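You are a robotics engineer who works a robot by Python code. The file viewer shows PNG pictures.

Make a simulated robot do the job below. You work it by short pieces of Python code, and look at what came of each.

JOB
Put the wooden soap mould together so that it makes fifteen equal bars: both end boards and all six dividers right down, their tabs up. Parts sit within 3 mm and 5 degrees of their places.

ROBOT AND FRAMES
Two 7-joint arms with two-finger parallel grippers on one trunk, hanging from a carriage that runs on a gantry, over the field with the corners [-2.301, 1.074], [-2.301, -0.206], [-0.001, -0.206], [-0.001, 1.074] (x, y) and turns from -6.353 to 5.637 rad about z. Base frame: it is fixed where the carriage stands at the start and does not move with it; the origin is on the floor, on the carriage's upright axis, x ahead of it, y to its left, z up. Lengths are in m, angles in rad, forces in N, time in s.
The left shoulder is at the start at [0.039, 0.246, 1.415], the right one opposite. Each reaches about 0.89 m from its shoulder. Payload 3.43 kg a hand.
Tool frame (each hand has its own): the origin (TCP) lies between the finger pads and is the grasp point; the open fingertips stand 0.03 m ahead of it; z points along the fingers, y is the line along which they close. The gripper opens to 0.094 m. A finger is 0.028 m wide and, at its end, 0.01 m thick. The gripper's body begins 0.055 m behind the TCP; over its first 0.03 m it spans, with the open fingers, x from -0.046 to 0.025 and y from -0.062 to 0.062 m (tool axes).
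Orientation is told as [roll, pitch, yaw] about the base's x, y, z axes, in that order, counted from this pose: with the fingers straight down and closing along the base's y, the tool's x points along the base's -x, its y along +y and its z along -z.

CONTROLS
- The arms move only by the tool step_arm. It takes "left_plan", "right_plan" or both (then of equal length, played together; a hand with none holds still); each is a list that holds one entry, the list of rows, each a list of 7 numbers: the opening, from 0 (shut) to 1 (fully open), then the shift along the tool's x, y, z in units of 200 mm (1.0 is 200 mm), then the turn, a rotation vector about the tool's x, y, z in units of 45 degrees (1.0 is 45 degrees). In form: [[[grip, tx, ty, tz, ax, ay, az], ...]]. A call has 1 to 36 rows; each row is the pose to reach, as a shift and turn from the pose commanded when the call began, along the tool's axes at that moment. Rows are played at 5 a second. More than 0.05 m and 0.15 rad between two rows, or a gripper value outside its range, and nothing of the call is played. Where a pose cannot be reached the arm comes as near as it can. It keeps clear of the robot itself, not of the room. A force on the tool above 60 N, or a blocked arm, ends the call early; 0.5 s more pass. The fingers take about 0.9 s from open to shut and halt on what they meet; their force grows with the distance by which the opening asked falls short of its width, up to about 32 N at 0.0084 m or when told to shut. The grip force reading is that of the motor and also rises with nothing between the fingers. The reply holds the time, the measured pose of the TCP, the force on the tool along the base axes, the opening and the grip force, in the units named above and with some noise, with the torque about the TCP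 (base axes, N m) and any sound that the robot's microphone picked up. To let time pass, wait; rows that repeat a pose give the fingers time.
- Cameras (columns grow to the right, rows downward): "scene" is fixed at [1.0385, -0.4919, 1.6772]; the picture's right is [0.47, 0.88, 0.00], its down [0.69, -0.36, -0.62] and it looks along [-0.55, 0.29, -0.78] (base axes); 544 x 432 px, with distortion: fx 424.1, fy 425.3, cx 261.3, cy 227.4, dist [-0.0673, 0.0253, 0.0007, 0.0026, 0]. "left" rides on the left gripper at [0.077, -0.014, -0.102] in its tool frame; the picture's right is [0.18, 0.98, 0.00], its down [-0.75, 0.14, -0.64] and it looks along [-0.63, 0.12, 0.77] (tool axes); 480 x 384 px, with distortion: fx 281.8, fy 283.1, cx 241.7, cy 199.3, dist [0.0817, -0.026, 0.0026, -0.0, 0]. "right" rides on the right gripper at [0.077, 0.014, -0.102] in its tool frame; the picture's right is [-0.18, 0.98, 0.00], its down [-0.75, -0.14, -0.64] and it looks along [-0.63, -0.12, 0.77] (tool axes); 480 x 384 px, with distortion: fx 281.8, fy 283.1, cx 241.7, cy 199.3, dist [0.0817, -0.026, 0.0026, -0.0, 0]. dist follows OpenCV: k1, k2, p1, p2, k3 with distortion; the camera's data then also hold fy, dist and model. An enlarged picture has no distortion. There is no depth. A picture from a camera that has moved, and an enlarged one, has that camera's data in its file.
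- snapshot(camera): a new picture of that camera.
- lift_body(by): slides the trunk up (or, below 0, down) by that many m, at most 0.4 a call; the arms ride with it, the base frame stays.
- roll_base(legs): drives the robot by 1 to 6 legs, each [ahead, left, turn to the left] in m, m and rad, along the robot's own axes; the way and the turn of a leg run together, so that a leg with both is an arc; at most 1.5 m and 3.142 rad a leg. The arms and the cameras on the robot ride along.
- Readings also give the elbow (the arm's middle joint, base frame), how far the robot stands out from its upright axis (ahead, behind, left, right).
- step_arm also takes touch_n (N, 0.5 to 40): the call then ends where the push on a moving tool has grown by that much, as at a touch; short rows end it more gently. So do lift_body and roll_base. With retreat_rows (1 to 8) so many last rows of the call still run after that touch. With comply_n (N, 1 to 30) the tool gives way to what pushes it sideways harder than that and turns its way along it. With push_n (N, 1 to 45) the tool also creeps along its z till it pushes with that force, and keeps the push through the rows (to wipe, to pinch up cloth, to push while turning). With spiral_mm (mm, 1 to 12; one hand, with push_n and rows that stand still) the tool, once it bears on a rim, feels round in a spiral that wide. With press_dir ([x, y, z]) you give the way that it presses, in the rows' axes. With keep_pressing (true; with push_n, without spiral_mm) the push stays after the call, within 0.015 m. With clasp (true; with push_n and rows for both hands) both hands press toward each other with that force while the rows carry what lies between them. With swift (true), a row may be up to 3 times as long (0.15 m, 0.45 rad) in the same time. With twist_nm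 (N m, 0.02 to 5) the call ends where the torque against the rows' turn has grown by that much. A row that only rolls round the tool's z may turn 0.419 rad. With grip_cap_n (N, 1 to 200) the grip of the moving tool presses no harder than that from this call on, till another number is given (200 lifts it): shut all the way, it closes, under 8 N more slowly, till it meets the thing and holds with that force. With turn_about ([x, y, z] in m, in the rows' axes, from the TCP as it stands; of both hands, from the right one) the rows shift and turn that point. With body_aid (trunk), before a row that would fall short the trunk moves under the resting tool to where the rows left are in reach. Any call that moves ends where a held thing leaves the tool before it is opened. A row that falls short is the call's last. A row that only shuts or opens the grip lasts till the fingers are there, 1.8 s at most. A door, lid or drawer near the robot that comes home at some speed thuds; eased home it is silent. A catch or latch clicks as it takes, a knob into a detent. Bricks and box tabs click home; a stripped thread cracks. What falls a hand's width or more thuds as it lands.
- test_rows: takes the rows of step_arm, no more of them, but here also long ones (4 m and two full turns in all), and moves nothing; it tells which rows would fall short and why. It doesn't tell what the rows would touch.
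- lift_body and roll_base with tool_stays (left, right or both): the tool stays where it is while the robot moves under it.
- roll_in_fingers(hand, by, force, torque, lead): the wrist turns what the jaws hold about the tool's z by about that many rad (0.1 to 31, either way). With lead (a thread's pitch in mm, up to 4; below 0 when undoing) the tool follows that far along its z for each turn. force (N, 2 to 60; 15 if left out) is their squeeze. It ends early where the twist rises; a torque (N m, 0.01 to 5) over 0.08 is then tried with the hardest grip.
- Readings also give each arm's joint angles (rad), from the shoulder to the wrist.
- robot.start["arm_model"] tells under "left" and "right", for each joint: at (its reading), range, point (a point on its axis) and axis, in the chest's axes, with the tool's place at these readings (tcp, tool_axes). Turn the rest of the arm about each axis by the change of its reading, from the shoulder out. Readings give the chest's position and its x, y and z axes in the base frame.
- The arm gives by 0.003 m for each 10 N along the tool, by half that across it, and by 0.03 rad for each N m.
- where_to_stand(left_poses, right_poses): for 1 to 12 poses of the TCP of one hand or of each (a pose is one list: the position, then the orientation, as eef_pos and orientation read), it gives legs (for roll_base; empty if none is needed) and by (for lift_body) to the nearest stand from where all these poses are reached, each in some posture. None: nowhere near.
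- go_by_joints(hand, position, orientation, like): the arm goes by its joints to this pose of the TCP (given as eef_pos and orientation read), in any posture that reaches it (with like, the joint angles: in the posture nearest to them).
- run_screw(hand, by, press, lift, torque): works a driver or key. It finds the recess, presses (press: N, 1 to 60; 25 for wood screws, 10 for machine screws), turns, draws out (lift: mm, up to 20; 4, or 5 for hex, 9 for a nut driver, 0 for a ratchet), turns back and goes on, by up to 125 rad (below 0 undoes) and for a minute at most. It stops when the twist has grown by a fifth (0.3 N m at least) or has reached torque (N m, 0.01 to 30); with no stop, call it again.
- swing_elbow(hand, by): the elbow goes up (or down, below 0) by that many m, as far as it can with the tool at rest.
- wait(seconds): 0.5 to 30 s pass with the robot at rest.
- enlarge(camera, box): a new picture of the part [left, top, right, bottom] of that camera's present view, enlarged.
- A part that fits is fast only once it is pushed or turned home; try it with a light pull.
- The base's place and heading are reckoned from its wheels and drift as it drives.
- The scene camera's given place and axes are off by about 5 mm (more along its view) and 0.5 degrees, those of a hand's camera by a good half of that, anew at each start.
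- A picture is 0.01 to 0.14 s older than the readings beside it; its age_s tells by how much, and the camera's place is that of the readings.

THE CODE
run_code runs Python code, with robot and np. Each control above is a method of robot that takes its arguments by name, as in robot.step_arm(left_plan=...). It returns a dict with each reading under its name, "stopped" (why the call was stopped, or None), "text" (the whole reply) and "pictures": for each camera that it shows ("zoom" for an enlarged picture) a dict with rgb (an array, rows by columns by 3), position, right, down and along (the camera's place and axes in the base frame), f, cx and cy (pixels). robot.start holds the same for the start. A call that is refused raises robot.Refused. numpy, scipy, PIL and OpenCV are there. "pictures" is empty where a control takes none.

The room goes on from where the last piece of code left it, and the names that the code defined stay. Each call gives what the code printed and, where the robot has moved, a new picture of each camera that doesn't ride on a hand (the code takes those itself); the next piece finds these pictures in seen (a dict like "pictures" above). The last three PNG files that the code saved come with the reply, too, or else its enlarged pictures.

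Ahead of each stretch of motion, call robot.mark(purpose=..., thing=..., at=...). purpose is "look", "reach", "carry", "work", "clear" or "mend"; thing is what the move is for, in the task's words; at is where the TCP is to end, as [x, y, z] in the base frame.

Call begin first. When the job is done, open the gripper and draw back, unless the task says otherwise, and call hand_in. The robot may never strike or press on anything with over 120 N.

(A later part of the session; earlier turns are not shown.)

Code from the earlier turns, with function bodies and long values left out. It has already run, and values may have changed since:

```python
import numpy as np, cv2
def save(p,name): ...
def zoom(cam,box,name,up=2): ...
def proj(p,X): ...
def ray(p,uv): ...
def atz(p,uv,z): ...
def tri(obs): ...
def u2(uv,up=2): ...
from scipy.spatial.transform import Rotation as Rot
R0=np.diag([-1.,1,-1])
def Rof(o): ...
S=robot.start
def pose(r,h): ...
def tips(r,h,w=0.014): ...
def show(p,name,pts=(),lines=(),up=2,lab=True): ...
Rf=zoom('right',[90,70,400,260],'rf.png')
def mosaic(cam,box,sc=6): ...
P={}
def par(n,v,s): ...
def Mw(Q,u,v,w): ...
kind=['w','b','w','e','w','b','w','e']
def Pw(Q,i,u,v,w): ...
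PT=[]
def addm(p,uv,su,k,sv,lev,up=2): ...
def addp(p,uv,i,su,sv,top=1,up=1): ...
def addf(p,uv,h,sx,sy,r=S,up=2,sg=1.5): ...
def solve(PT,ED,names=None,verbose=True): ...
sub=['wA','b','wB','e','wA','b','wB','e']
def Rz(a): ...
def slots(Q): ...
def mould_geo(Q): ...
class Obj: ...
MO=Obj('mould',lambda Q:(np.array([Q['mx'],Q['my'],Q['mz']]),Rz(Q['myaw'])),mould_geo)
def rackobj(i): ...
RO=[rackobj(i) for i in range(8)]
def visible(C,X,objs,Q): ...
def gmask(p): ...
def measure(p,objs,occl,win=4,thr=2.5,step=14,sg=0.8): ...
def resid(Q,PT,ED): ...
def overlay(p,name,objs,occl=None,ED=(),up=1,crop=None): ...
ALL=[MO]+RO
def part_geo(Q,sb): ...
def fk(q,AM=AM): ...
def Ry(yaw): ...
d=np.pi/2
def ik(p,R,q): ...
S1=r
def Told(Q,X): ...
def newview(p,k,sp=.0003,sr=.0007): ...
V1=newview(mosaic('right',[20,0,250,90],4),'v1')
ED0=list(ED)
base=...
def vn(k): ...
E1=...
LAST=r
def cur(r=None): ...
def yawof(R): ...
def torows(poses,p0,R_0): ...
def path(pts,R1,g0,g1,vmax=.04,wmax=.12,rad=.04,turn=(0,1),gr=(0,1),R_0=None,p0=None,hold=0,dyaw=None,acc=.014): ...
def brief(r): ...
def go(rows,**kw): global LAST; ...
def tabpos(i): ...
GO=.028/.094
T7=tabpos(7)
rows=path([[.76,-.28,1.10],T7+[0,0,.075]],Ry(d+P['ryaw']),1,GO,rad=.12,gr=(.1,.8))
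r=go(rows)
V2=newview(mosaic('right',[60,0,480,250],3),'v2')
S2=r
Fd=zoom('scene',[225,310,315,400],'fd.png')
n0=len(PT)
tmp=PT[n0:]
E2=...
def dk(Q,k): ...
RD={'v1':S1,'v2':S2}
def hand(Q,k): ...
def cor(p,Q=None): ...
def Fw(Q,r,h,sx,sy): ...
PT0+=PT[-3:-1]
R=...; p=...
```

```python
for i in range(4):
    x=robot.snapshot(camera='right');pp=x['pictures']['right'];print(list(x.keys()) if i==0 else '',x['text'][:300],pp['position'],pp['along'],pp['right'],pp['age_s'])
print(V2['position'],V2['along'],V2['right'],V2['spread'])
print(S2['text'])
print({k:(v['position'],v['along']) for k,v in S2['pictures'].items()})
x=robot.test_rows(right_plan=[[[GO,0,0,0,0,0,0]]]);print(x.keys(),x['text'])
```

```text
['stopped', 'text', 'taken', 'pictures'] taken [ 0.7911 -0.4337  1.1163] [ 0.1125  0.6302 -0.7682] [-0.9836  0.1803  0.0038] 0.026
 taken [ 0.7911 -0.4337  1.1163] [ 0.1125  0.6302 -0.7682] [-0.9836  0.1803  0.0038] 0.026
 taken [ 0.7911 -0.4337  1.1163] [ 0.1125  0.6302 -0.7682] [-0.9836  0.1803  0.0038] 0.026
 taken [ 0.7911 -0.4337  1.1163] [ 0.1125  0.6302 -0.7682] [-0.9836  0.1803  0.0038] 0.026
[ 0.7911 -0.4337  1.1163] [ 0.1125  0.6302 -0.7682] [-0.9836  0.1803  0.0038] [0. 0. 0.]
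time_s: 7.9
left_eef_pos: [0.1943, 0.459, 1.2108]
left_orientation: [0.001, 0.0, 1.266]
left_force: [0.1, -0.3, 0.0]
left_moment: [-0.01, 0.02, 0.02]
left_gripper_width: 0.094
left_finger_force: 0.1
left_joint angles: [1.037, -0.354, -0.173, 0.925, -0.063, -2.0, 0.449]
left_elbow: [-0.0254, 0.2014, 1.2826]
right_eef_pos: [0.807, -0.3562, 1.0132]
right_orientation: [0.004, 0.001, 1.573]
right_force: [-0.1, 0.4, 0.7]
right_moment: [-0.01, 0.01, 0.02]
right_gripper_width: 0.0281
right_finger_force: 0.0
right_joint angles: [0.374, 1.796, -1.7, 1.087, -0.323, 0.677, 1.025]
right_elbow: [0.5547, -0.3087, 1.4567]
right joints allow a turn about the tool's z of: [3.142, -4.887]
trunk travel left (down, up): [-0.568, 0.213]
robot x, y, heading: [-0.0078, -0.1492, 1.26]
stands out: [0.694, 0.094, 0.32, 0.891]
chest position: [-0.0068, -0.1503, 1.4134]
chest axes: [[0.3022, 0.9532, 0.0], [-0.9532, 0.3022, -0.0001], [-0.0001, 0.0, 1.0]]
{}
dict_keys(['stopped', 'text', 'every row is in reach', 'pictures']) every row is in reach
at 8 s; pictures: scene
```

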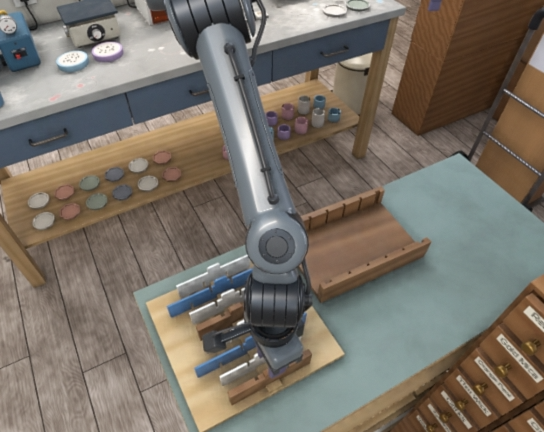

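```python
p,R=pose(S,'right');MP=R.T@(Rf['position']-p);MR=R.T@Rf['_Rc'];print(MP)
def retie(pp,rd):
    p,R=pose(rd,'right');pp.setdefault('given',(pp['position'].copy(),np.c_[pp['right'],pp['down'],pp['along']]))
    pp['position']=p+R@MP;pp['_Rc']=R@MR;pp['right'],pp['down'],pp['along']=pp['_Rc'].T
    return np.round((pp['given'][0]-pp['position'])*1e3,2),np.round(Rot.from_matrix(pp['given'][1]@pp['_Rc'].T).as_rotvec()*1e3,2)
print(retie(V1,S1),retie(V2,S2))
for sp,sr in((.0004,.001),(.0015,.003)):
    newview(V2,'v2',sp,sr);newview(V1,'v1',sp,sr)
    s=solve(PT0,ED0+E1+E2,base+vn('v1')+vn('v2'))
    print(np.round([np.linalg.norm(x) for x in resid(P,PT0[-17:],[])],1))
    p,R=hand(P,'v2');print('true tcp',p,Rot.from_matrix(R@R0).as_euler('xyz'),'tab',tabpos(7))
```

```text
[ 0.0775  0.0135 -0.1028]
(array([-1.89, -0.7 , -0.92]), array([-1.88, -1.69, -1.1 ])) (array([-2.98, -0.07,  0.17]), array([-0.75, -0.44,  0.85]))
cost 194.9 n 1860
scenep0=-4.23±0.64; scenep1=0.72±1.01; scenep2=-1.29±1.17; scener0=5.87±0.59; scener1=1.43±0.69; scener2=5.80±0.59; leftp0=-1.74±0.32; leftp1=0.87±0.95; leftp2=1.81±1.11; leftr0=-3.18±1.12; leftr1=3.11±1.02; leftr2=2.91±0.60; rightp0=1.51±0.20; rightp1=3.08±0.92; rightp2=5.17±1.10; rightr0=-0.87±0.48; rightr1=3.56±0.63; rightr2=-2.37±0.58; bx=0.80±0.42; by=0.08±0.42; bth=-1.33±0.81; mx=622.97±0.37; my=-39.51±0.38; mz=940.02±1.42; myaw=-48.89±0.87; rx=562.02±0.40; ry=-355.85±0.40; rz=893.60±1.87; ryaw=-1.02±0.88; fw=13.61±0.17; fg=1.03±0.15; fz=28.88±1.40; a=79.06±0.05; b=93.90±0.07; L=137.81±0.09; h=45.29±0.13; s=45.99±0.04; e=118.96±0.09; rs=35.01±0.02; wl=83.36±0.06; bl=117.28±0.08; el=82.81±0.07; wH=43.45±1.21; bH=43.48±1.21; eH=43.31±1.21; v1p0=-0.03±0.36; v1p1=-0.63±0.34; v1p2=-0.38±0.31; v1r0=-1.57±0.86; v1r1=0.96±0.88; v1r2=-1.08±0.75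; v2p0=0.03±0.36; v2p1=0.63±0.34; v2p2=-0.11±0.21; v2r0=0.61±0.75; v2r1=0.06±0.70; v2r2=-0.05±0.73
[0.8 0.5 1.4 0.7 0.3 0.8 0.1 0.2 0.8 0.6 0.6 0.8 1.7 0.7 0.3 0.3 0.6]
true tcp [ 0.807  -0.3556  1.0131] [0.0041 0.0004 1.5729] tab [ 0.808  -0.3562  0.9369]
cost 187.5 n 1860
scenep0=-3.49±0.72; scenep1=0.72±1.01; scenep2=-0.95±1.18; scener0=6.00±0.60; scener1=0.59±0.78; scener2=5.29±0.65; leftp0=-1.79±0.32; leftp1=0.91±0.95; leftp2=1.84±1.12; leftr0=-2.61±1.15; leftr1=3.47±1.08; leftr2=2.14±0.68; rightp0=1.48±0.21; rightp1=3.13±0.92; rightp2=5.33±1.10; rightr0=-1.25±0.57; rightr1=4.14±0.73; rightr2=-3.01±0.67; bx=0.60±1.14; by=0.06±1.14; bth=-0.86±1.93; mx=622.52±1.12; my=-39.65±1.12; mz=940.25±1.43; myaw=-47.58±2.00; rx=562.02±1.21; ry=-355.84±1.15; rz=893.89±1.88; ryaw=0.30±2.00; fw=13.57±0.17; fg=0.99±0.16; fz=28.79±1.40; a=79.02±0.06; b=93.85±0.07; L=137.70±0.10; h=45.26±0.13; s=45.96±0.05; e=118.86±0.10; rs=34.99±0.02; wl=83.31±0.07; bl=117.21±0.09; el=82.76±0.07; wH=43.40±1.21; bH=43.44±1.21; eH=43.27±1.21; v1p0=0.08±1.20; v1p1=-0.82±1.14; v1p2=-0.59±0.55; v1r0=-2.81±1.94; v1r1=2.78±2.17; v1r2=-1.11±1.95; v2p0=-0.09±1.20; v2p1=0.82±1.14; v2p2=0.11±0.29; v2r0=0.30±1.14; v2r1=0.12±0.98; v2r2=0.43±1.91
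[0.7 0.3 1.3 0.8 0.2 0.6 0.2 0.2 0.4 0.4 0.3 0.3 0.9 0.3 0.3 0.2 0.5]
true tcp [ 0.8069 -0.3554  1.0133] [0.0041 0.0007 1.5734] tab [ 0.8079 -0.3559  0.9372]
at 8 s; pictures: none, as the robot has not moved
```

```python
def local(k,X,R):
    """pose to command (in readings) so that the true tool comes to X,R near view k"""
    dp,dR=dk(P,k);return X-dp,dR.T@R
DEP={'e':.002,'w':.0,'b':.0}
def grasp(i,k,yaw,g0):
    X,R=local(k,tabpos(i)+[0,0,P['fz']+DEP[kind[i]]],Ry(yaw+P['ryaw']+P[f'dyaw{i}']))
    p0,_=cur();print('shift',np.round((X-p0)*1e3,1))
    rows=path([X+[0,0,.02],X],R,g0,g0,vmax=.016,acc=.007,rad=.012,turn=(0,.6))
    rows+=[[0.]+rows[-1][1:]]*2
    return go(rows)
r=grasp(7,'v2',d,GO)
RD['v3']=r;V3=newview(mosaic('right',[100,0,480,250],3),'v3',.0015,.003);print(retie(V3,r))
overlay(V3,'v3.png',ALL)
```

```text
shift [  1.   -0.5 -45.4]
t 10.1 stop None pos [0.8069, -0.3565, 0.9679] ori [-0.005, -0.004, 1.566] F [1.1, -0.3, 0.3] M [-0.03, 0.0, -0.04] w 0.0087 gf 32.0 q [0.405, 1.681, -1.827, 0.991, -0.185, 0.668, 1.126]
["right joints allow a turn about the tool's z of: [2.094, -4.363]"]
(array([-1.91, -1.56, -0.52]), array([-1.07, -1.69, -0.34]))
at 10 s; pictures: scene, v3.png
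```

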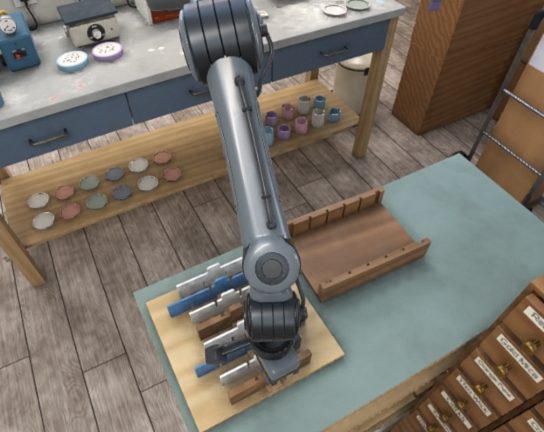

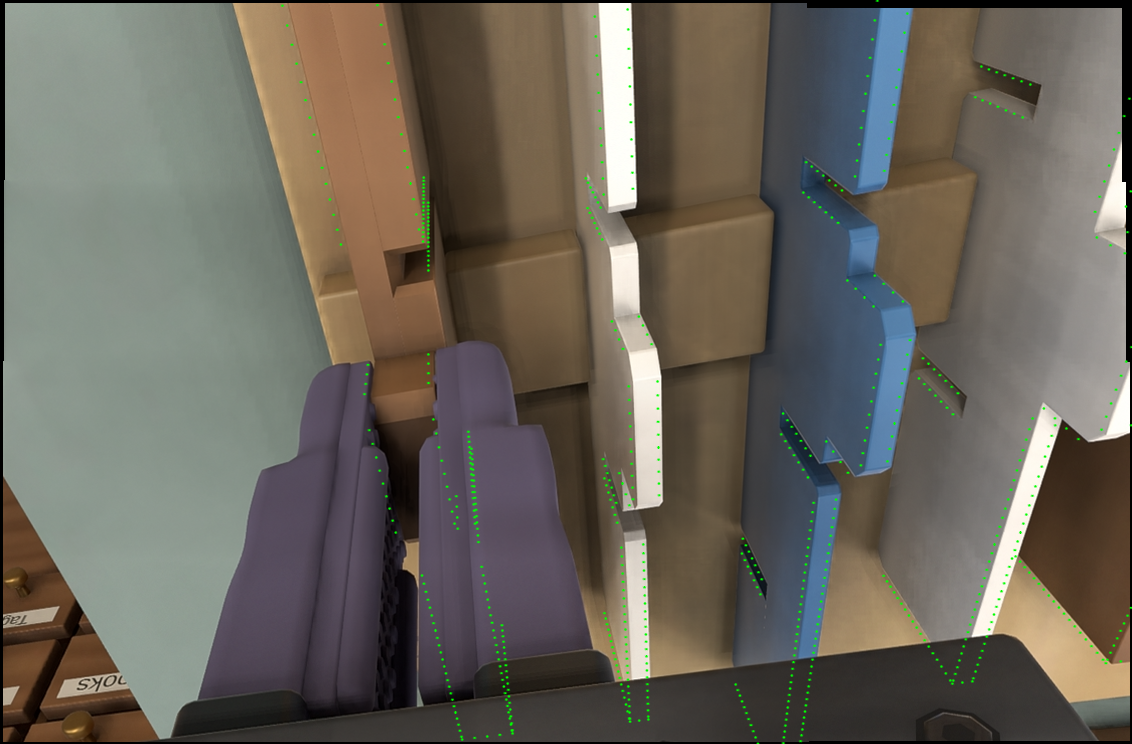

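```python
INH={}
def held(i,k0):
    """part i fixed in the tool; start values from its rack pose at view k0"""
    o,R=RO[i].frame(P);p,Rt=hand(P,k0);o_t=Rt.T@(o-p);R_t=Rt.T@R
    Rn=np.round(R_t);c=np.array([.001 if kind[i]=='e' else 0,0,P[kind[i]+'H']+.008])
    INH[i]=(Rn,c);g=o_t+R_t@c;rv=Rot.from_matrix(R_t@Rn.T).as_rotvec()
    par(f'h{i}p0',g[0],.0005);par(f'h{i}p1',0.,.0003);par(f'h{i}p2',g[2],.0005)
    par(f'h{i}r0',0.,.004);par(f'h{i}r1',rv[1],.004);par(f'h{i}r2',0.,.004)
    print('in hand from rack',np.round(g*1e3,2),np.round(rv*1e3,1))
def inhand(Q,i):
    Rn,c=INH[i];dp,dR=dk(Q,f'h{i}');R=dR@Rn;return dp-R@c,R
def heldobj(i,k):
    def fr(Q):
        p,Rt=hand(Q,k);o,R=inhand(Q,i);return p+Rt@o,Rt@R
    return Obj(f'h{i}',fr,lambda Q:part_geo(Q,sub[i]))
for win in(7,3):
    E3=measure(V3,RO[:7],ALL,win,sg=1.2);s=solve([],E3,vn('v3'),verbose=win==3)
held(7,'v3');H7=heldobj(7,'v3')
for win in(9,4):
    Eh=measure(V3,[H7],[H7],win,sg=1.2);s=solve([],Eh,vn('h7'),verbose=win==4)
overlay(V3,'v3.png',RO[:7]+[H7],ED=E3+Eh)
def placepose(i,slot,flip,zabove):
    """true tool pose that puts held part i over its place; slot=(u,v,yaw of the part)"""
    o_t,R_t=inhand(P,i);Rp=Rz(P['myaw']+slot[2]);op=Mw(P,slot[0],slot[1],-P['h']+zabove)
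    Rt=Rp@R_t.T;return op-Rt@o_t,Rt
SL={7:(0,P['e'],d)}
X,R=placepose(7,SL[7],0,P['h']+.006);print(X,Rot.from_matrix(R@R0).as_euler('xyz'))
p0,_=cur()
rows=path([p0+[0,0,.095],X+[0,0,.04],X],R,0,0,rad=[.045,.035],turn=(.16,.88),hold=1);print(len(rows))
print(robot.test_rows(right_plan=[rows])['text'])
```

```text
cost 21.4 n 175
v3p0=0.53±0.04; v3p1=-0.21±0.10; v3p2=-0.23±0.14; v3r0=-0.53±1.22; v3r1=-1.16±1.14; v3r2=-2.33±0.46
in hand from rack [-0.78 -0.31 22.52] [-4.7  3.5 -7.9]
cost 8.5 n 28
h7p0=-1.23±0.43; h7p1=-0.03±0.14; h7p2=22.29±0.43; h7r0=-2.16±3.14; h7r1=3.91±3.92; h7r2=-5.66±2.73
[0.6295 0.0799 1.0198] [-0.0022 -0.0039  3.0884]
22
every row is in reach
at 10 s; pictures: scene, v3.png
```

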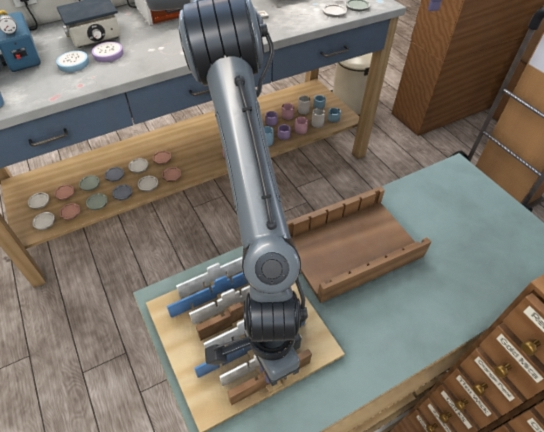

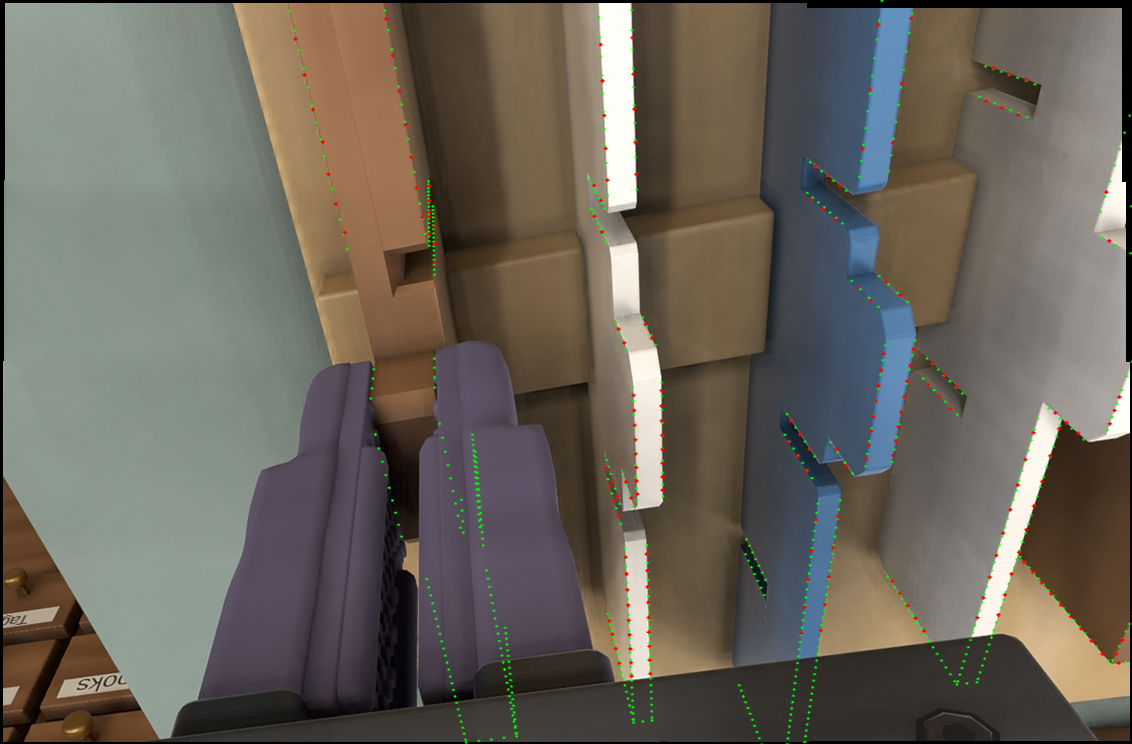

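```python
CMD=(np.array([.8083,-.3556,.9671]),Rof([-.004,-.001,1.5684]))
def cur(): return CMD
LOG=[]
def go(rows,**kw):
    global LAST,CMD
    LAST=robot.step_arm(right_plan=[rows],**kw);brief(LAST)
    p0,R_0=CMD;e=rows[-1];new=(p0+R_0@np.array(e[1:4])*.2,R_0@Rot.from_rotvec(np.array(e[4:7])*np.pi/4).as_matrix())
    pm,Rm=pose(LAST,'right');print('meas-cmd mm',np.round((pm-new[0])*1e3,1),'mrad',np.round(Rot.from_matrix(Rm@new[1].T).as_rotvec()*1e3,1))
    LOG.append((CMD,new,LAST));CMD=new if not LAST['stopped'] else (pm,Rm)
    return LAST
p0,_=cur()
rows=path([p0+[0,0,.095],X+[0,0,.04],X],R,0,0,rad=[.045,.035],turn=(.16,.88),hold=1)
robot.mark(purpose='carry',thing='end board',at=(X-[0,0,P['h']+.006]).round(4).tolist())
r=go(rows)
def view(k,box=(0,0,480,250),sc=3):
    RD[k]=LAST;V=newview(mosaic('right',list(box),sc),k,.0015,.003);print(retie(V,LAST));return V
V4=view('v4');H=heldobj(7,'v4')
overlay(V4,'v4.png',[MO,H])
SM4=mosaic('scene',[330,165,440,290]);overlay(SM4,'sm.png',[MO,H])
```

```text
t 14.9 stop None pos [0.6278, 0.0789, 1.0194] ori [0.0, -0.003, 3.093] F [0.0, 0.2, -0.9] M [-0.01, 0.0, -0.01] w 0.0087 gf 32.1 q [-1.007, 2.051, 0.262, 1.625, -0.763, 0.213, 0.197]
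["right joints allow a turn about the tool's z of: [2.793, -3.665]"]
meas-cmd mm [-1.7 -1.  -0.4] mrad [-2.2 -0.8  4.6]
(array([ 0.04, -2.44, -1.57]), array([-0.02,  1.42, -3.03]))
at 15 s; pictures: scene, v4.png, sm.png
```

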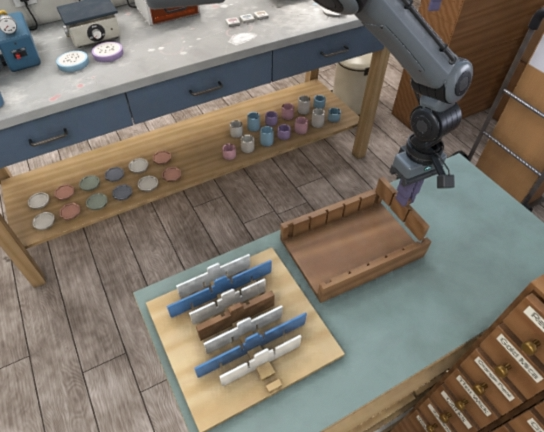

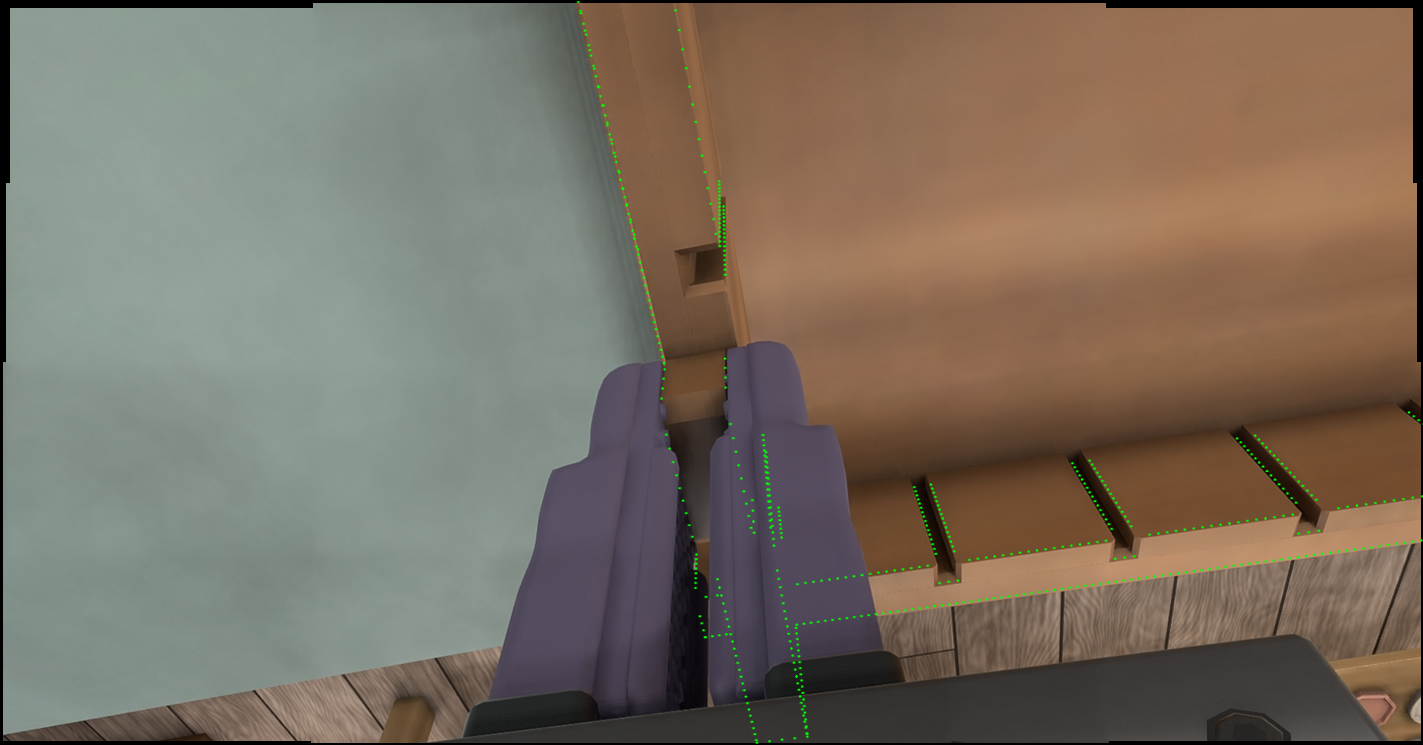

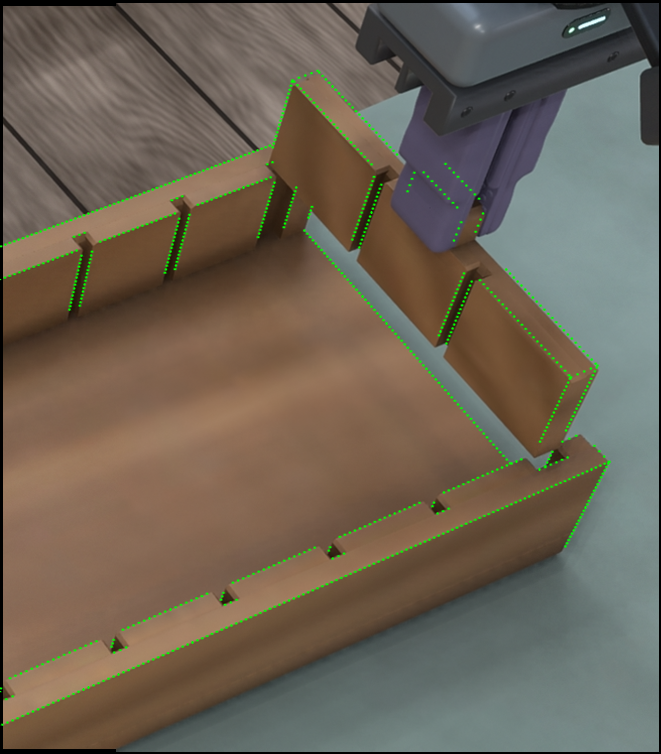

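```python
_pg=part_geo
def part_geo(Q,sb):
    E,B=_pg(Q,sb);k=sb[0];l,t,H=Q[k+'l'],Q[k+'t'],Q[k+'H'];X=[]
    n={'wA':[Q['nw']],'wB':[],'b':[1.5*Q['s']],'e':[Q['nw']]}[sb]
    for g in(-1,1):
        for q in(-1,1):
            if n: X+=[[[g*t/2,q*(n[0]+.006),0],[g*t/2,q*(l-.005),0]],[[g*t/2,0,0],[g*t/2,q*(n[0]-.006),0]]]
            else: X+=[[[g*t/2,0,0],[g*t/2,q*(l-.005),0]]]
    tw=Q['etw'] if k=='e' else Q['tabw']
    return np.concatenate([E,np.array(X)]),B
def relerr(ob,slot):
    o,R=ob.frame(P);Rm=Rz(P['myaw']);om=Mw(P,slot[0],slot[1],0);Rp=Rz(P['myaw']+slot[2]);k=kind[int(ob.name[1:])];l=P[k+'l']
    e=Rp.T@(o-om);rv=Rot.from_matrix(Rp.T@R).as_rotvec()
    ends=[Rp.T@(o+R@np.array([0,q*l,0])-om) for q in(-1,1)]
    print('part frame err (across, along, bottom over wall top) mm',np.round(e*1e3,2),'rot mrad (about across, along, up)',np.round(rv*1e3,1),'ends',np.round(np.array(ends)*1e3,2).tolist())
    return e,rv
dims=['eH','el','et','sw','ew']
P['eH']+=0
for win in(6,4,3):
    E4=measure(V4,[MO,H],[MO,H],win,sg=1.0)+measure(SM4,[MO,H],[MO,H],win)
    s=solve(PT0,ED0+E1+E2+E3+E4,base+vn('v1')+vn('v2')+vn('v3')+vn('v4')+vn('h7'),verbose=win==3)
relerr(H,SL[7])
overlay(V4,'v4.png',[MO,H],ED=E4);overlay(SM4,'sm.png',[MO,H],ED=E4,up=2,crop=[230,40,640,520])
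```

```text
cost 261.2 n 2354
scenep0=-3.74±0.68; scenep1=-0.04±0.59; scenep2=-1.68±0.63; scener0=5.68±0.53; scener1=0.79±0.74; scener2=5.69±0.63; leftp0=-1.78±0.31; leftp1=1.35±0.51; leftp2=1.31±0.53; leftr0=-3.04±1.13; leftr1=2.70±1.05; leftr2=2.29±0.66; rightp0=1.54±0.18; rightp1=3.62±0.39; rightp2=4.61±0.46; rightr0=-1.37±0.55; rightr1=3.65±0.68; rightr2=-2.66±0.65; bx=-0.01±0.82; by=0.38±0.82; bth=0.54±1.43; mx=621.91±0.79; my=-39.52±0.79; mz=941.12±0.60; myaw=-46.68±1.52; rx=561.69±0.85; ry=-355.73±0.81; rz=893.43±0.60; ryaw=1.19±1.52; fw=13.57±0.17; fg=1.00±0.15; fz=27.99±0.62; a=79.00±0.05; b=93.85±0.07; L=137.65±0.09; h=45.25±0.11; s=45.95±0.04; e=118.83±0.10; rs=34.99±0.02; wl=83.29±0.06; bl=117.20±0.08; el=82.75±0.07; wH=44.77±0.19; bH=44.79±0.19; eH=44.64±0.18; v1p0=-0.56±0.97; v1p1=-0.76±0.92; v1p2=-0.62±0.54; v1r0=-2.82±1.88; v1r1=3.22±2.11; v1r2=0.38±1.55; v2p0=-0.41±0.84; v2p1=1.22±0.80; v2p2=0.13±0.27; v2r0=0.23±1.11; v2r1=0.36±0.97; v2r2=1.90±1.42; v3p0=0.22±0.84; v3p1=0.19±0.80; v3p2=-0.21±0.31; v3r0=-0.52±1.33; v3r1=-0.93±1.26; v3r2=-0.89±1.44; v4p0=0.76±0.84; v4p1=-0.66±0.81; v4p2=-0.29±0.40; v4r0=1.38±1.74; v4r1=4.47±2.07; v4r2=-2.50±1.74; h7p0=-0.95±0.29; h7p1=0.16±0.15; h7p2=22.62±0.47; h7r0=-8.04±1.70; h7r1=4.55±2.29; h7r2=-11.44±1.50
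part frame err (across, along, bottom over wall top) mm [-2.39  0.13  4.12] rot mrad (about across, along, up) [3.  6.8 7.1] ends [[-1.81, -82.62, 3.87], [-2.97, 82.87, 4.37]]
at 15 s; pictures: v4.png, sm.png
```

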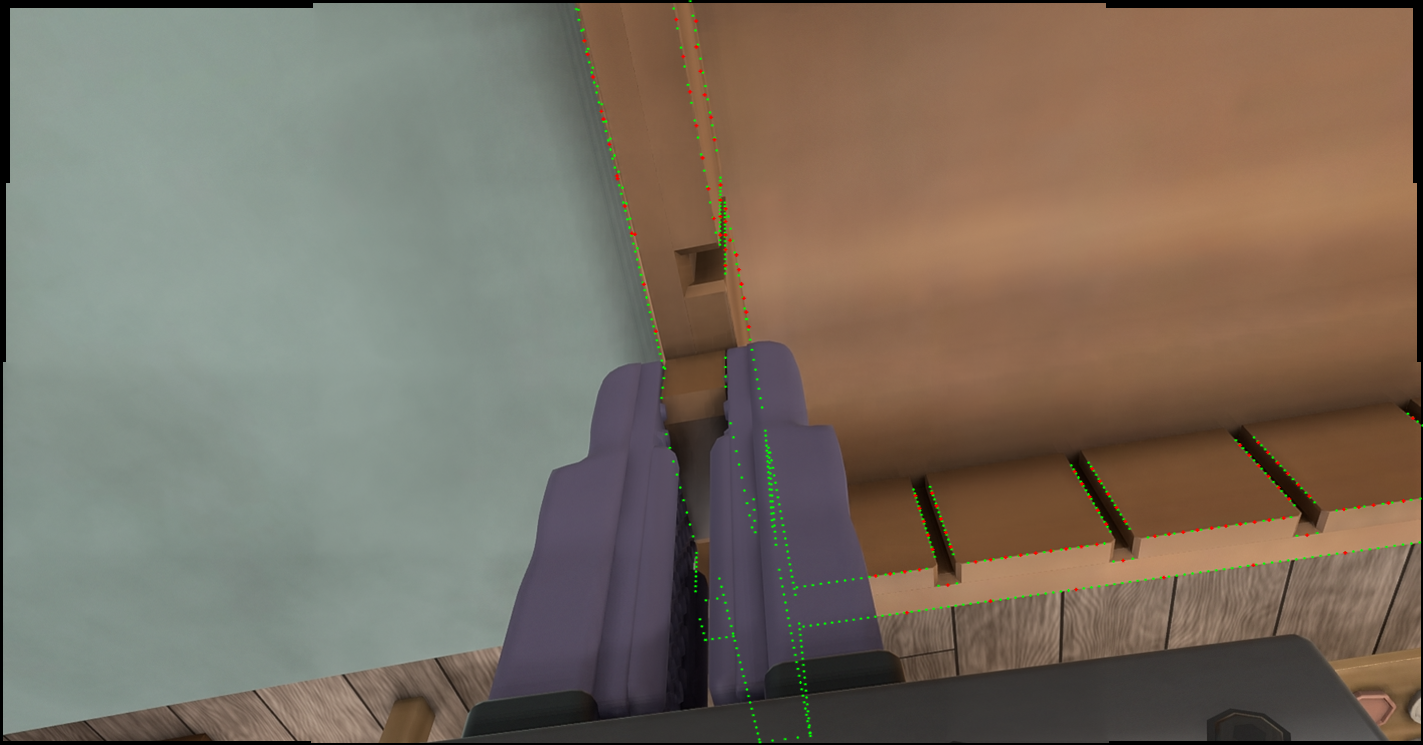

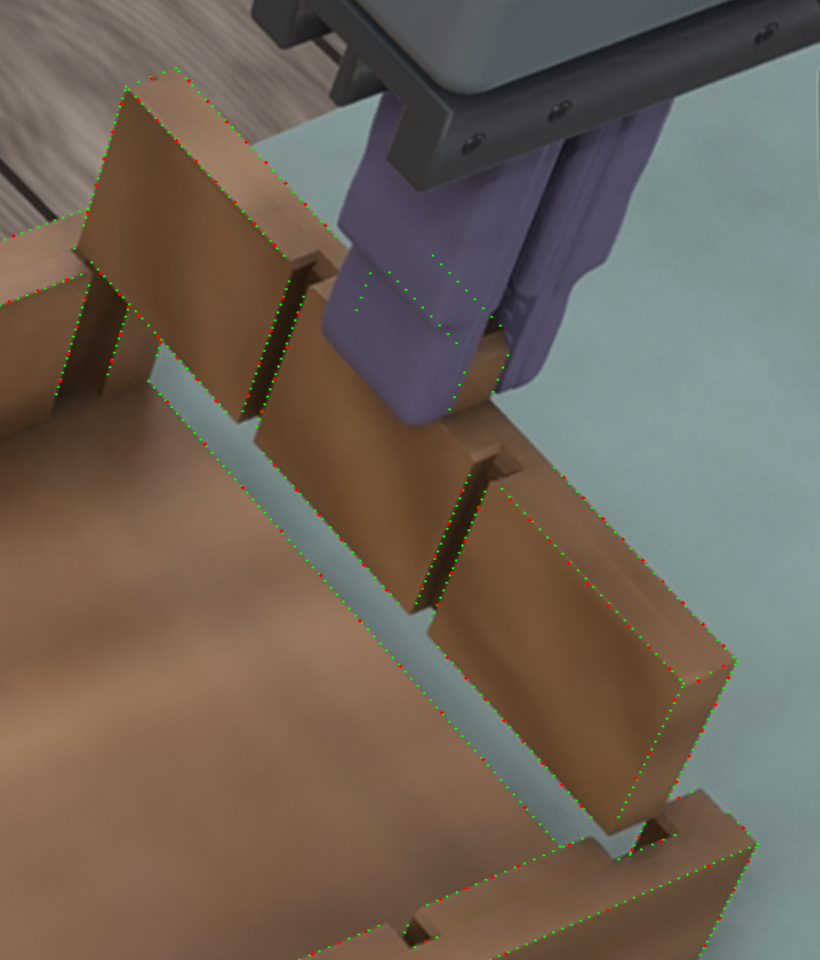

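```python
def insert(i,k,slot,touch=7,press=.001,slow=(),z0=None):
    pt,Rt=hand(P,k);p0,R_0=cur();o,_=heldobj(i,k).frame(P)
    z=o[2]-P['mz']+P['h'] if z0 is None else z0
    zs=[];h=P['h']
    if z>h+.002: zs=[z-.0005,z-.0015];z=zs[-1]
    while z>-press+1e-6:
        st=.002 if (z>h-.004 or z<.006) else .005
        if any(abs(z-.002-s_)<.004 for s_ in slow): st=.0025
        z=max(z-st,-press);zs.append(z)
    poses=[]
    for z in zs:
        X,R=placepose(i,slot,0,z);poses.append((p0+X-pt,R@Rt.T@R_0,0.))
    print('rows',len(poses),'correction mm',np.round((poses[0][0]-p0)*1e3,2))
    return go(torows(poses,p0,R_0),touch_n=touch)
r=insert(7,'v4',SL[7])
V5=view('v5');H=heldobj(7,'v5')
SM5=mosaic('scene',[330,165,440,290]);overlay(V5,'v5.png',[MO,H]);overlay(SM5,'sm.png',[MO,H])
```

```text
rows 16 correction mm [ 0.    1.88 -0.49]
t 19.1 stop stopped in row 16 (right hand): the force on the tool changed by as much as was asked; the commanded pose now lies on the row's line, as far along as the tool got pos [0.6287, 0.0813, 0.9719] ori [-0.01, 0.0, 3.082] F [-0.3, -0.9, 0.7] M [0.0, 0.06, -0.04] w 0.0087 gf 32.4 q [-1.166, 2.157, 0.206, 1.559, -0.543, 0.23, 0.297]
["right joints allow a turn about the tool's z of: [2.618, -3.665]", "stopped in row 16 (right hand): the force on the tool changed by as much as was asked; the commanded pose now lies on the row's line, as far along as the tool got"]
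meas-cmd mm [-0.8 -0.5  2.5] mrad [ 0.9 -1.   0.7]
(array([ 0.1 , -1.38, -2.16]), array([-0.6 ,  1.41, -2.3 ]))
at 19 s; pictures: scene, v5.png, sm.png
```

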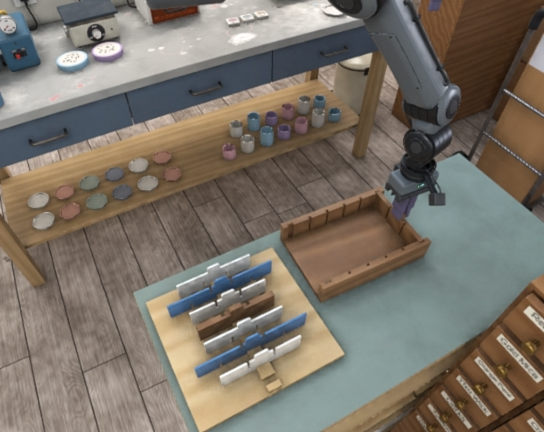

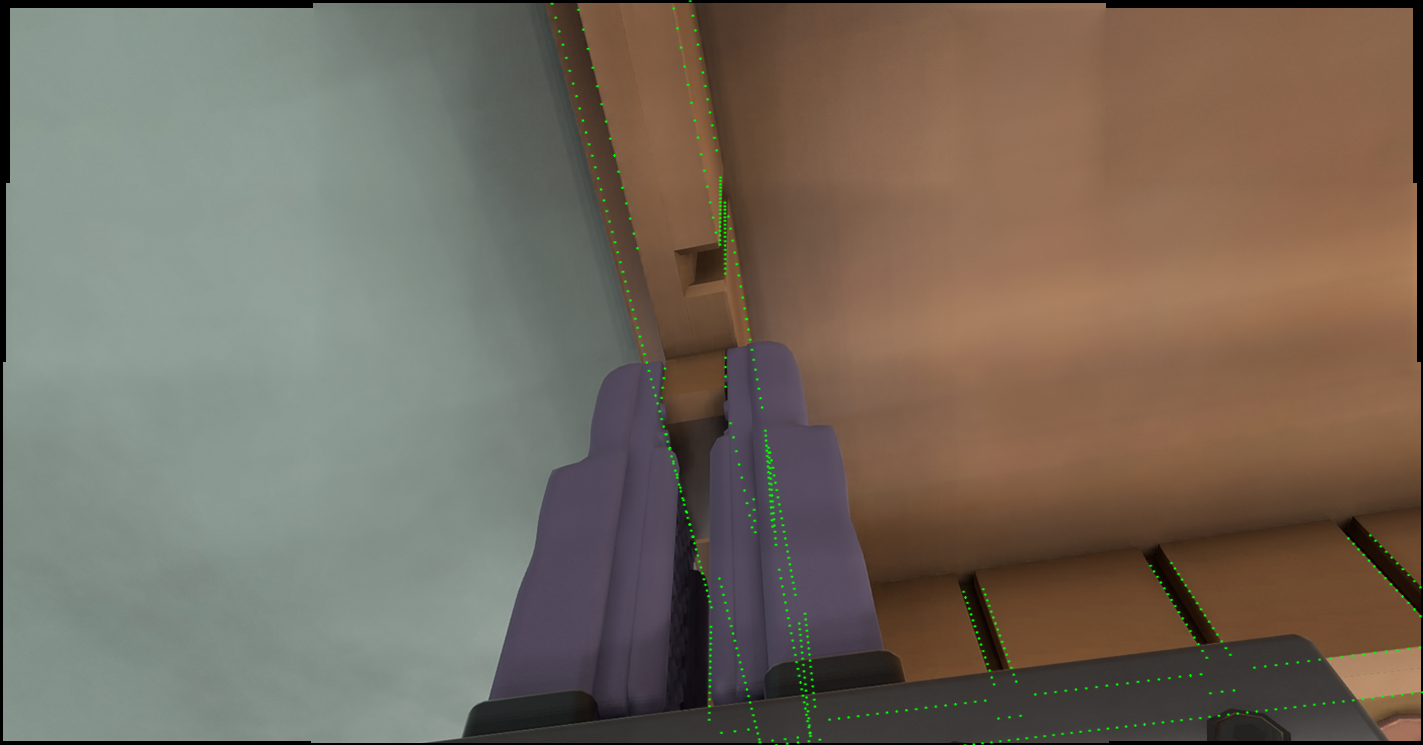

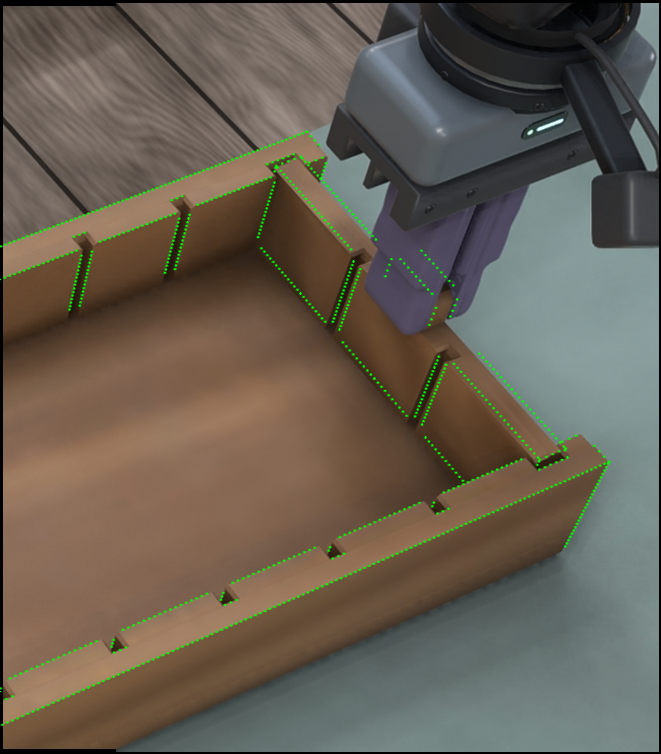

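```python
def fitlocal(V,SMx,objs,occl,names,wins=(6,4,3),extra=[]):
    for win in wins:
        E=(measure(V,objs,occl,win,sg=1.0) if V is not None else [])+(measure(SMx,objs,occl,win) if SMx is not None else [])
        s=solve([],E+extra,names,verbose=win==wins[-1])
    return E
E5=fitlocal(V5,SM5,[MO,H],[MO,H],vn('v5')+['mx','my','myaw'])
relerr(H,SL[7])
def setobj(i,slot):
    SL[i]=slot
    for j,sg in enumerate((.001,.002,.002)): par(f'm{i}p{j}',0.,sg)
    for j in range(3): par(f'm{i}r{j}',0.,.01)
    def fr(Q):
        dp,dR=dk(Q,f'm{i}');Rp=Rz(Q['myaw']+slot[2]);return Mw(Q,slot[0],slot[1],-Q['h'])+Rp@dp,Rp@dR
    return Obj(f'm{i}',fr,lambda Q:part_geo(Q,sub[i]))
T3=tabpos(3);p0,R_0=cur()
pre=[(p0,R_0,.024/.094)]
rows=torows(pre,p0,R_0)+path([p0+[0,0,.07],T3+[0,0,.095],T3+[0,0,.07]],Ry(3*d+P['ryaw']),.024/.094,GO,rad=[.04,.025],turn=(.1,.9),gr=(.2,.6),hold=1);print(len(rows))
print(robot.test_rows(right_plan=[rows])['text'])
```

```text
cost 47.8 n 248
v5p0=-0.94±0.11; v5p1=-0.42±0.18; v5p2=-1.96±0.20; v5r0=-7.01±1.39; v5r1=4.57±1.69; v5r2=0.03±1.09; mx=621.92±0.04; my=-39.60±0.09; myaw=-46.81±0.48
part frame err (across, along, bottom over wall top) mm [  0.41   0.83 -45.05] rot mrad (about across, along, up) [-0.4  5.3 -1.3] ends [[0.3, -81.92, -45.02], [0.52, 83.57, -45.09]]
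22
every row is in reach
at 19 s; pictures: scene
```

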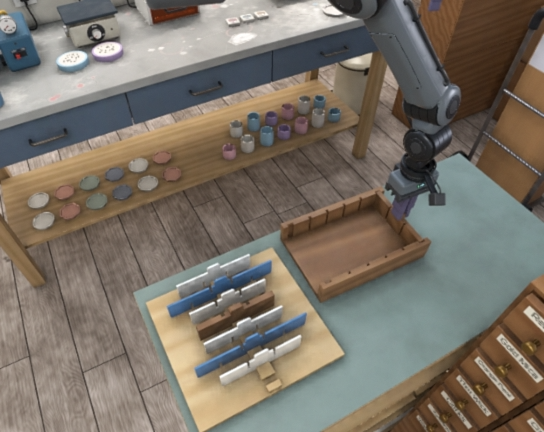

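```python
def release(thing,g,up=.032):
    p0,R_0=cur();robot.mark(purpose='clear',thing=thing,at=(p0+[0,0,up]).round(4).tolist())
    rows=torows([(p0,R_0,g)]+[(p0+[0,0,up*f],R_0,g) for f in(.2,.6,1.)],p0,R_0)
    return go(rows)
def reach(i,yaw,thing,g0,g1,dyaw=None,hov=.066):
    T=tabpos(i);p0,_=cur();robot.mark(purpose='reach',thing=thing,at=(T+[0,0,P['fz']+DEP[kind[i]]]).round(4).tolist())
    e=T+[0,0,hov];m=(p0+e)/2;m[2]=max(p0[2],e[2])+.05
    rows=path([m,e],Ry(yaw+P['ryaw']),g0,g1,rad=.5,turn=(.02,.95),gr=(.1,.6),dyaw=dyaw)
    t=robot.test_rows(right_plan=[rows])['text'];print(len(rows),t)
    assert 'every row is in reach' in t
    return go(rows)
release('end board',GO)
reach(3,3*d,'end board',GO,GO)
SET={7:setobj(7,SL[7])};RACK=[0,1,2,3,4,5,6]
def world(): return [MO]+[RO[i] for i in RACK]+list(SET.values())
V6=view('v6')
SM6=mosaic('scene',[330,165,440,290]);
E6=fitlocal(V6,None,[RO[i] for i in RACK],world(),vn('v6'),wins=(9,5,3))
fitlocal(None,SM6,[MO,SET[7]],world(),vn('m7')+['mx','my','myaw']);relerr(SET[7],SL[7])
overlay(V6,'v6.png',world(),ED=E6);overlay(SM6,'sm.png',world())
```

```text
t 20.7 stop None pos [0.629, 0.0803, 1.0028] ori [-0.01, 0.0, 3.082] F [0.4, -0.1, -0.3] M [-0.04, -0.04, 0.02] w 0.0277 gf 0.0 q [-1.016, 2.154, 0.127, 1.623, -0.588, 0.25, 0.297]
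["right joints allow a turn about the tool's z of: [2.793, -3.665]"]
meas-cmd mm [ 0.3 -1.  -1.1] mrad [0. 0. 0.]
18 every row is in reach
t 24.7 stop None pos [0.6676, -0.3559, 1.0043] ori [0.0, 0.001, -1.568] F [0.0, -0.6, 0.4] M [0.02, 0.04, -0.01] w 0.0277 gf 0.1 q [-0.478, 1.99, -1.457, 1.676, 0.391, 0.274, -1.721]
["right joints allow a turn about the tool's z of: [5.585, -1.396]"]
meas-cmd mm [-0.  -0.3  0.2] mrad [1.  0.  1.6]
(array([-0.28, -1.73, -0.88]), array([0.24, 1.36, 0.69]))
cost 102.0 n 445
v6p0=0.08±0.04; v6p1=-0.34±0.06; v6p2=-0.77±0.03; v6r0=-0.36±0.67; v6r1=1.11±0.38; v6r2=1.44±0.22
cost 8.5 n 183
m7p0=-0.18±0.68; m7p1=0.42±0.61; m7p2=0.30±0.96; m7r0=2.96±3.15; m7r1=0.36±2.63; m7r2=0.91±2.48; mx=621.91±0.04; my=-39.50±0.11; myaw=-46.54±0.50
part frame err (across, along, bottom over wall top) mm [ -0.18   0.42 -44.94] rot mrad (about across, along, up) [3.  0.4 0.9] ends [[-0.1, -82.32, -45.19], [-0.26, 83.17, -44.7]]
at 25 s; pictures: scene, v6.png, sm.png
```

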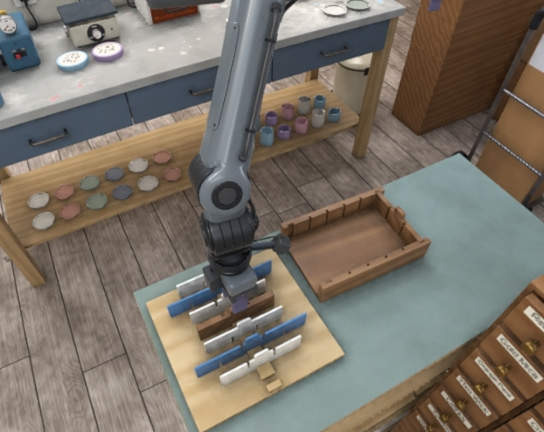

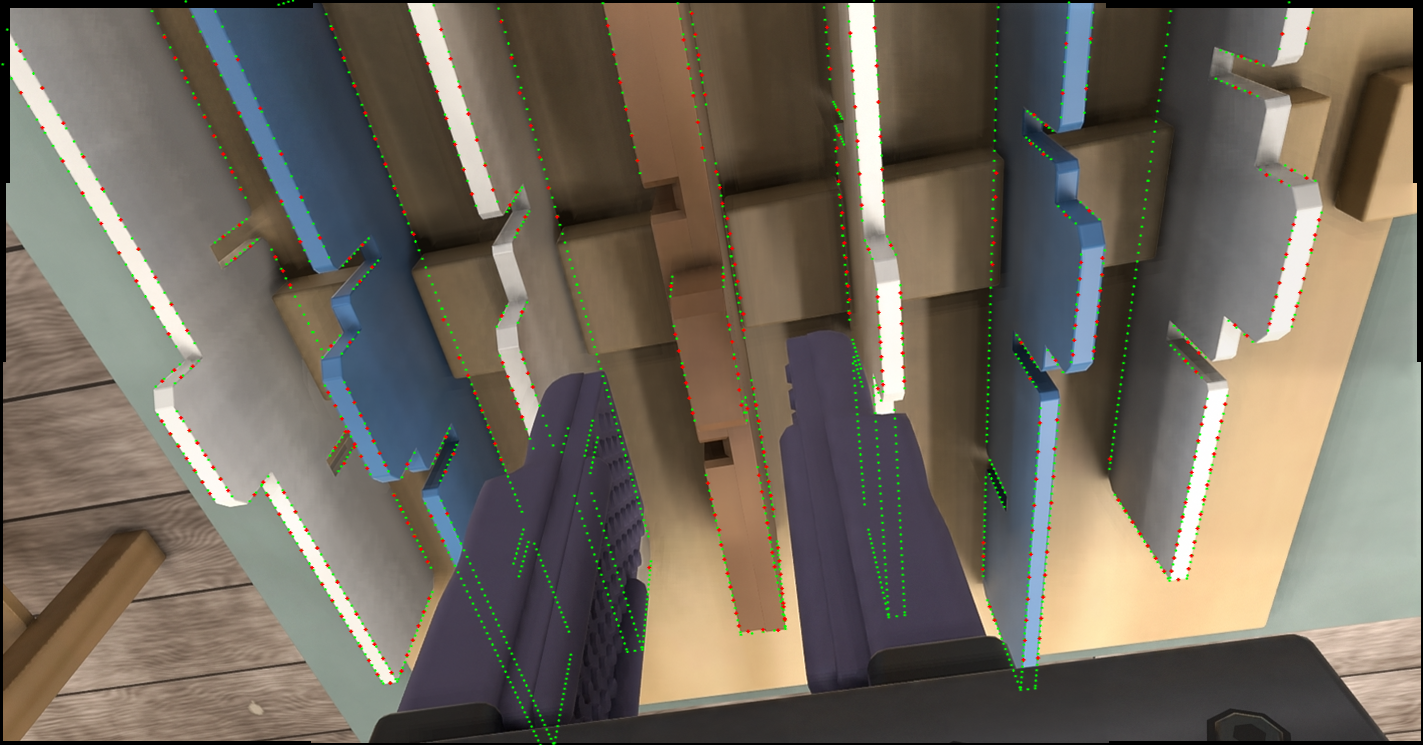

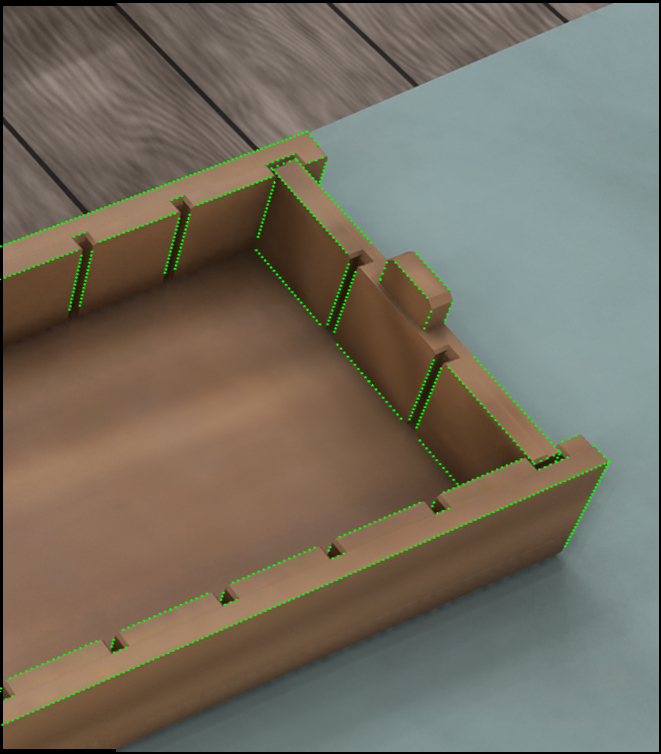

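```python
def grasp(i,k,yaw,g0):
    pt,Rt=hand(P,k);p0,R_0=cur();dp,dR=dk(P,k)
    Xt=tabpos(i)+[0,0,P['fz']+DEP[kind[i]]];Rw=Ry(yaw+P['ryaw']+P[f'dyaw{i}'])
    # half of the standing tracking error is taken to stay
    X=.5*(p0+Xt-pt)+.5*(Xt-dp);R=Rot.from_matrix([Rw@Rt.T@R_0,dR.T@Rw]).mean().as_matrix()
    print('shift',np.round((X-p0)*1e3,1))
    rows=path([X+[0,0,.018],X],R,g0,g0,vmax=.016,acc=.007,rad=.01,turn=(0,.6))
    rows+=[[0.]+rows[-1][1:]]*2
    return go(rows)
def afterGrasp(i,k):
    V=view(k,(100,0,480,250));RACK.remove(i)
    E=fitlocal(V,None,[RO[j] for j in RACK],world()+[RO[i]],vn(k),wins=(8,4,3)) if RACK else []
    held(i,k);Hh=heldobj(i,k);Eh=fitlocal(V,None,[Hh],[Hh],vn(f'h{i}'),wins=(9,4))
    overlay(V,'g.png',[RO[j] for j in RACK]+[Hh],ED=E+Eh);return V,Eh
def carry(i,thing,above,bias=np.zeros(3),lift=.085):
    X,R=placepose(i,SL[i],0,above);X=X+bias;p0,_=cur()
    top=max(p0[2]+lift,X[2]+.03)
    rows=path([np.r_[p0[:2],top],np.r_[X[:2],top],X],R,0,0,rad=[.035,.03],turn=(.2,.88),hold=1)
    t=robot.test_rows(right_plan=[rows])['text'];print(len(rows),t);assert 'every row is in reach' in t
    robot.mark(purpose='carry',thing=thing,at=(X-[0,0,above]).round(4).tolist())
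    return go(rows)
r=grasp(3,'v6',3*d,GO)
assert .007<r['right_gripper_width']<.0105
V7,_=afterGrasp(3,'v7')
SL[3]=(-.0005,-P['e'],-d)
```

```text
shift [ -0.1   0.5 -35.4]
t 26.9 stop None pos [0.6682, -0.3563, 0.9682] ori [0.002, 0.0, -1.575] F [0.5, -0.1, 0.8] M [0.04, -0.04, 0.04] w 0.0091 gf 31.9 q [-0.482, 1.897, -1.401, 1.611, 0.333, 0.251, -1.73]
["right joints allow a turn about the tool's z of: [5.061, -1.396]"]
meas-cmd mm [ 0.6 -1.2 -0.5] mrad [ 0.1 -0.9 -3.1]
(array([ 0.28, -0.64, -0.43]), array([ 1.17,  2.18, -2.77]))
cost 79.0 n 291
v7p0=-0.92±0.03; v7p1=0.46±0.04; v7p2=-0.15±0.03; v7r0=-0.70±0.80; v7r1=2.39±0.44; v7r2=-0.93±0.25
in hand from rack [ 0.29  0.39 21.97] [ 1.1  0.7 -6.3]
cost 9.5 n 34
h3p0=0.29±0.50; h3p1=0.12±0.11; h3p2=22.26±0.43; h3r0=-1.82±1.62; h3r1=-0.14±3.91; h3r2=-2.92±1.93
at 27 s; pictures: scene, g.png
```

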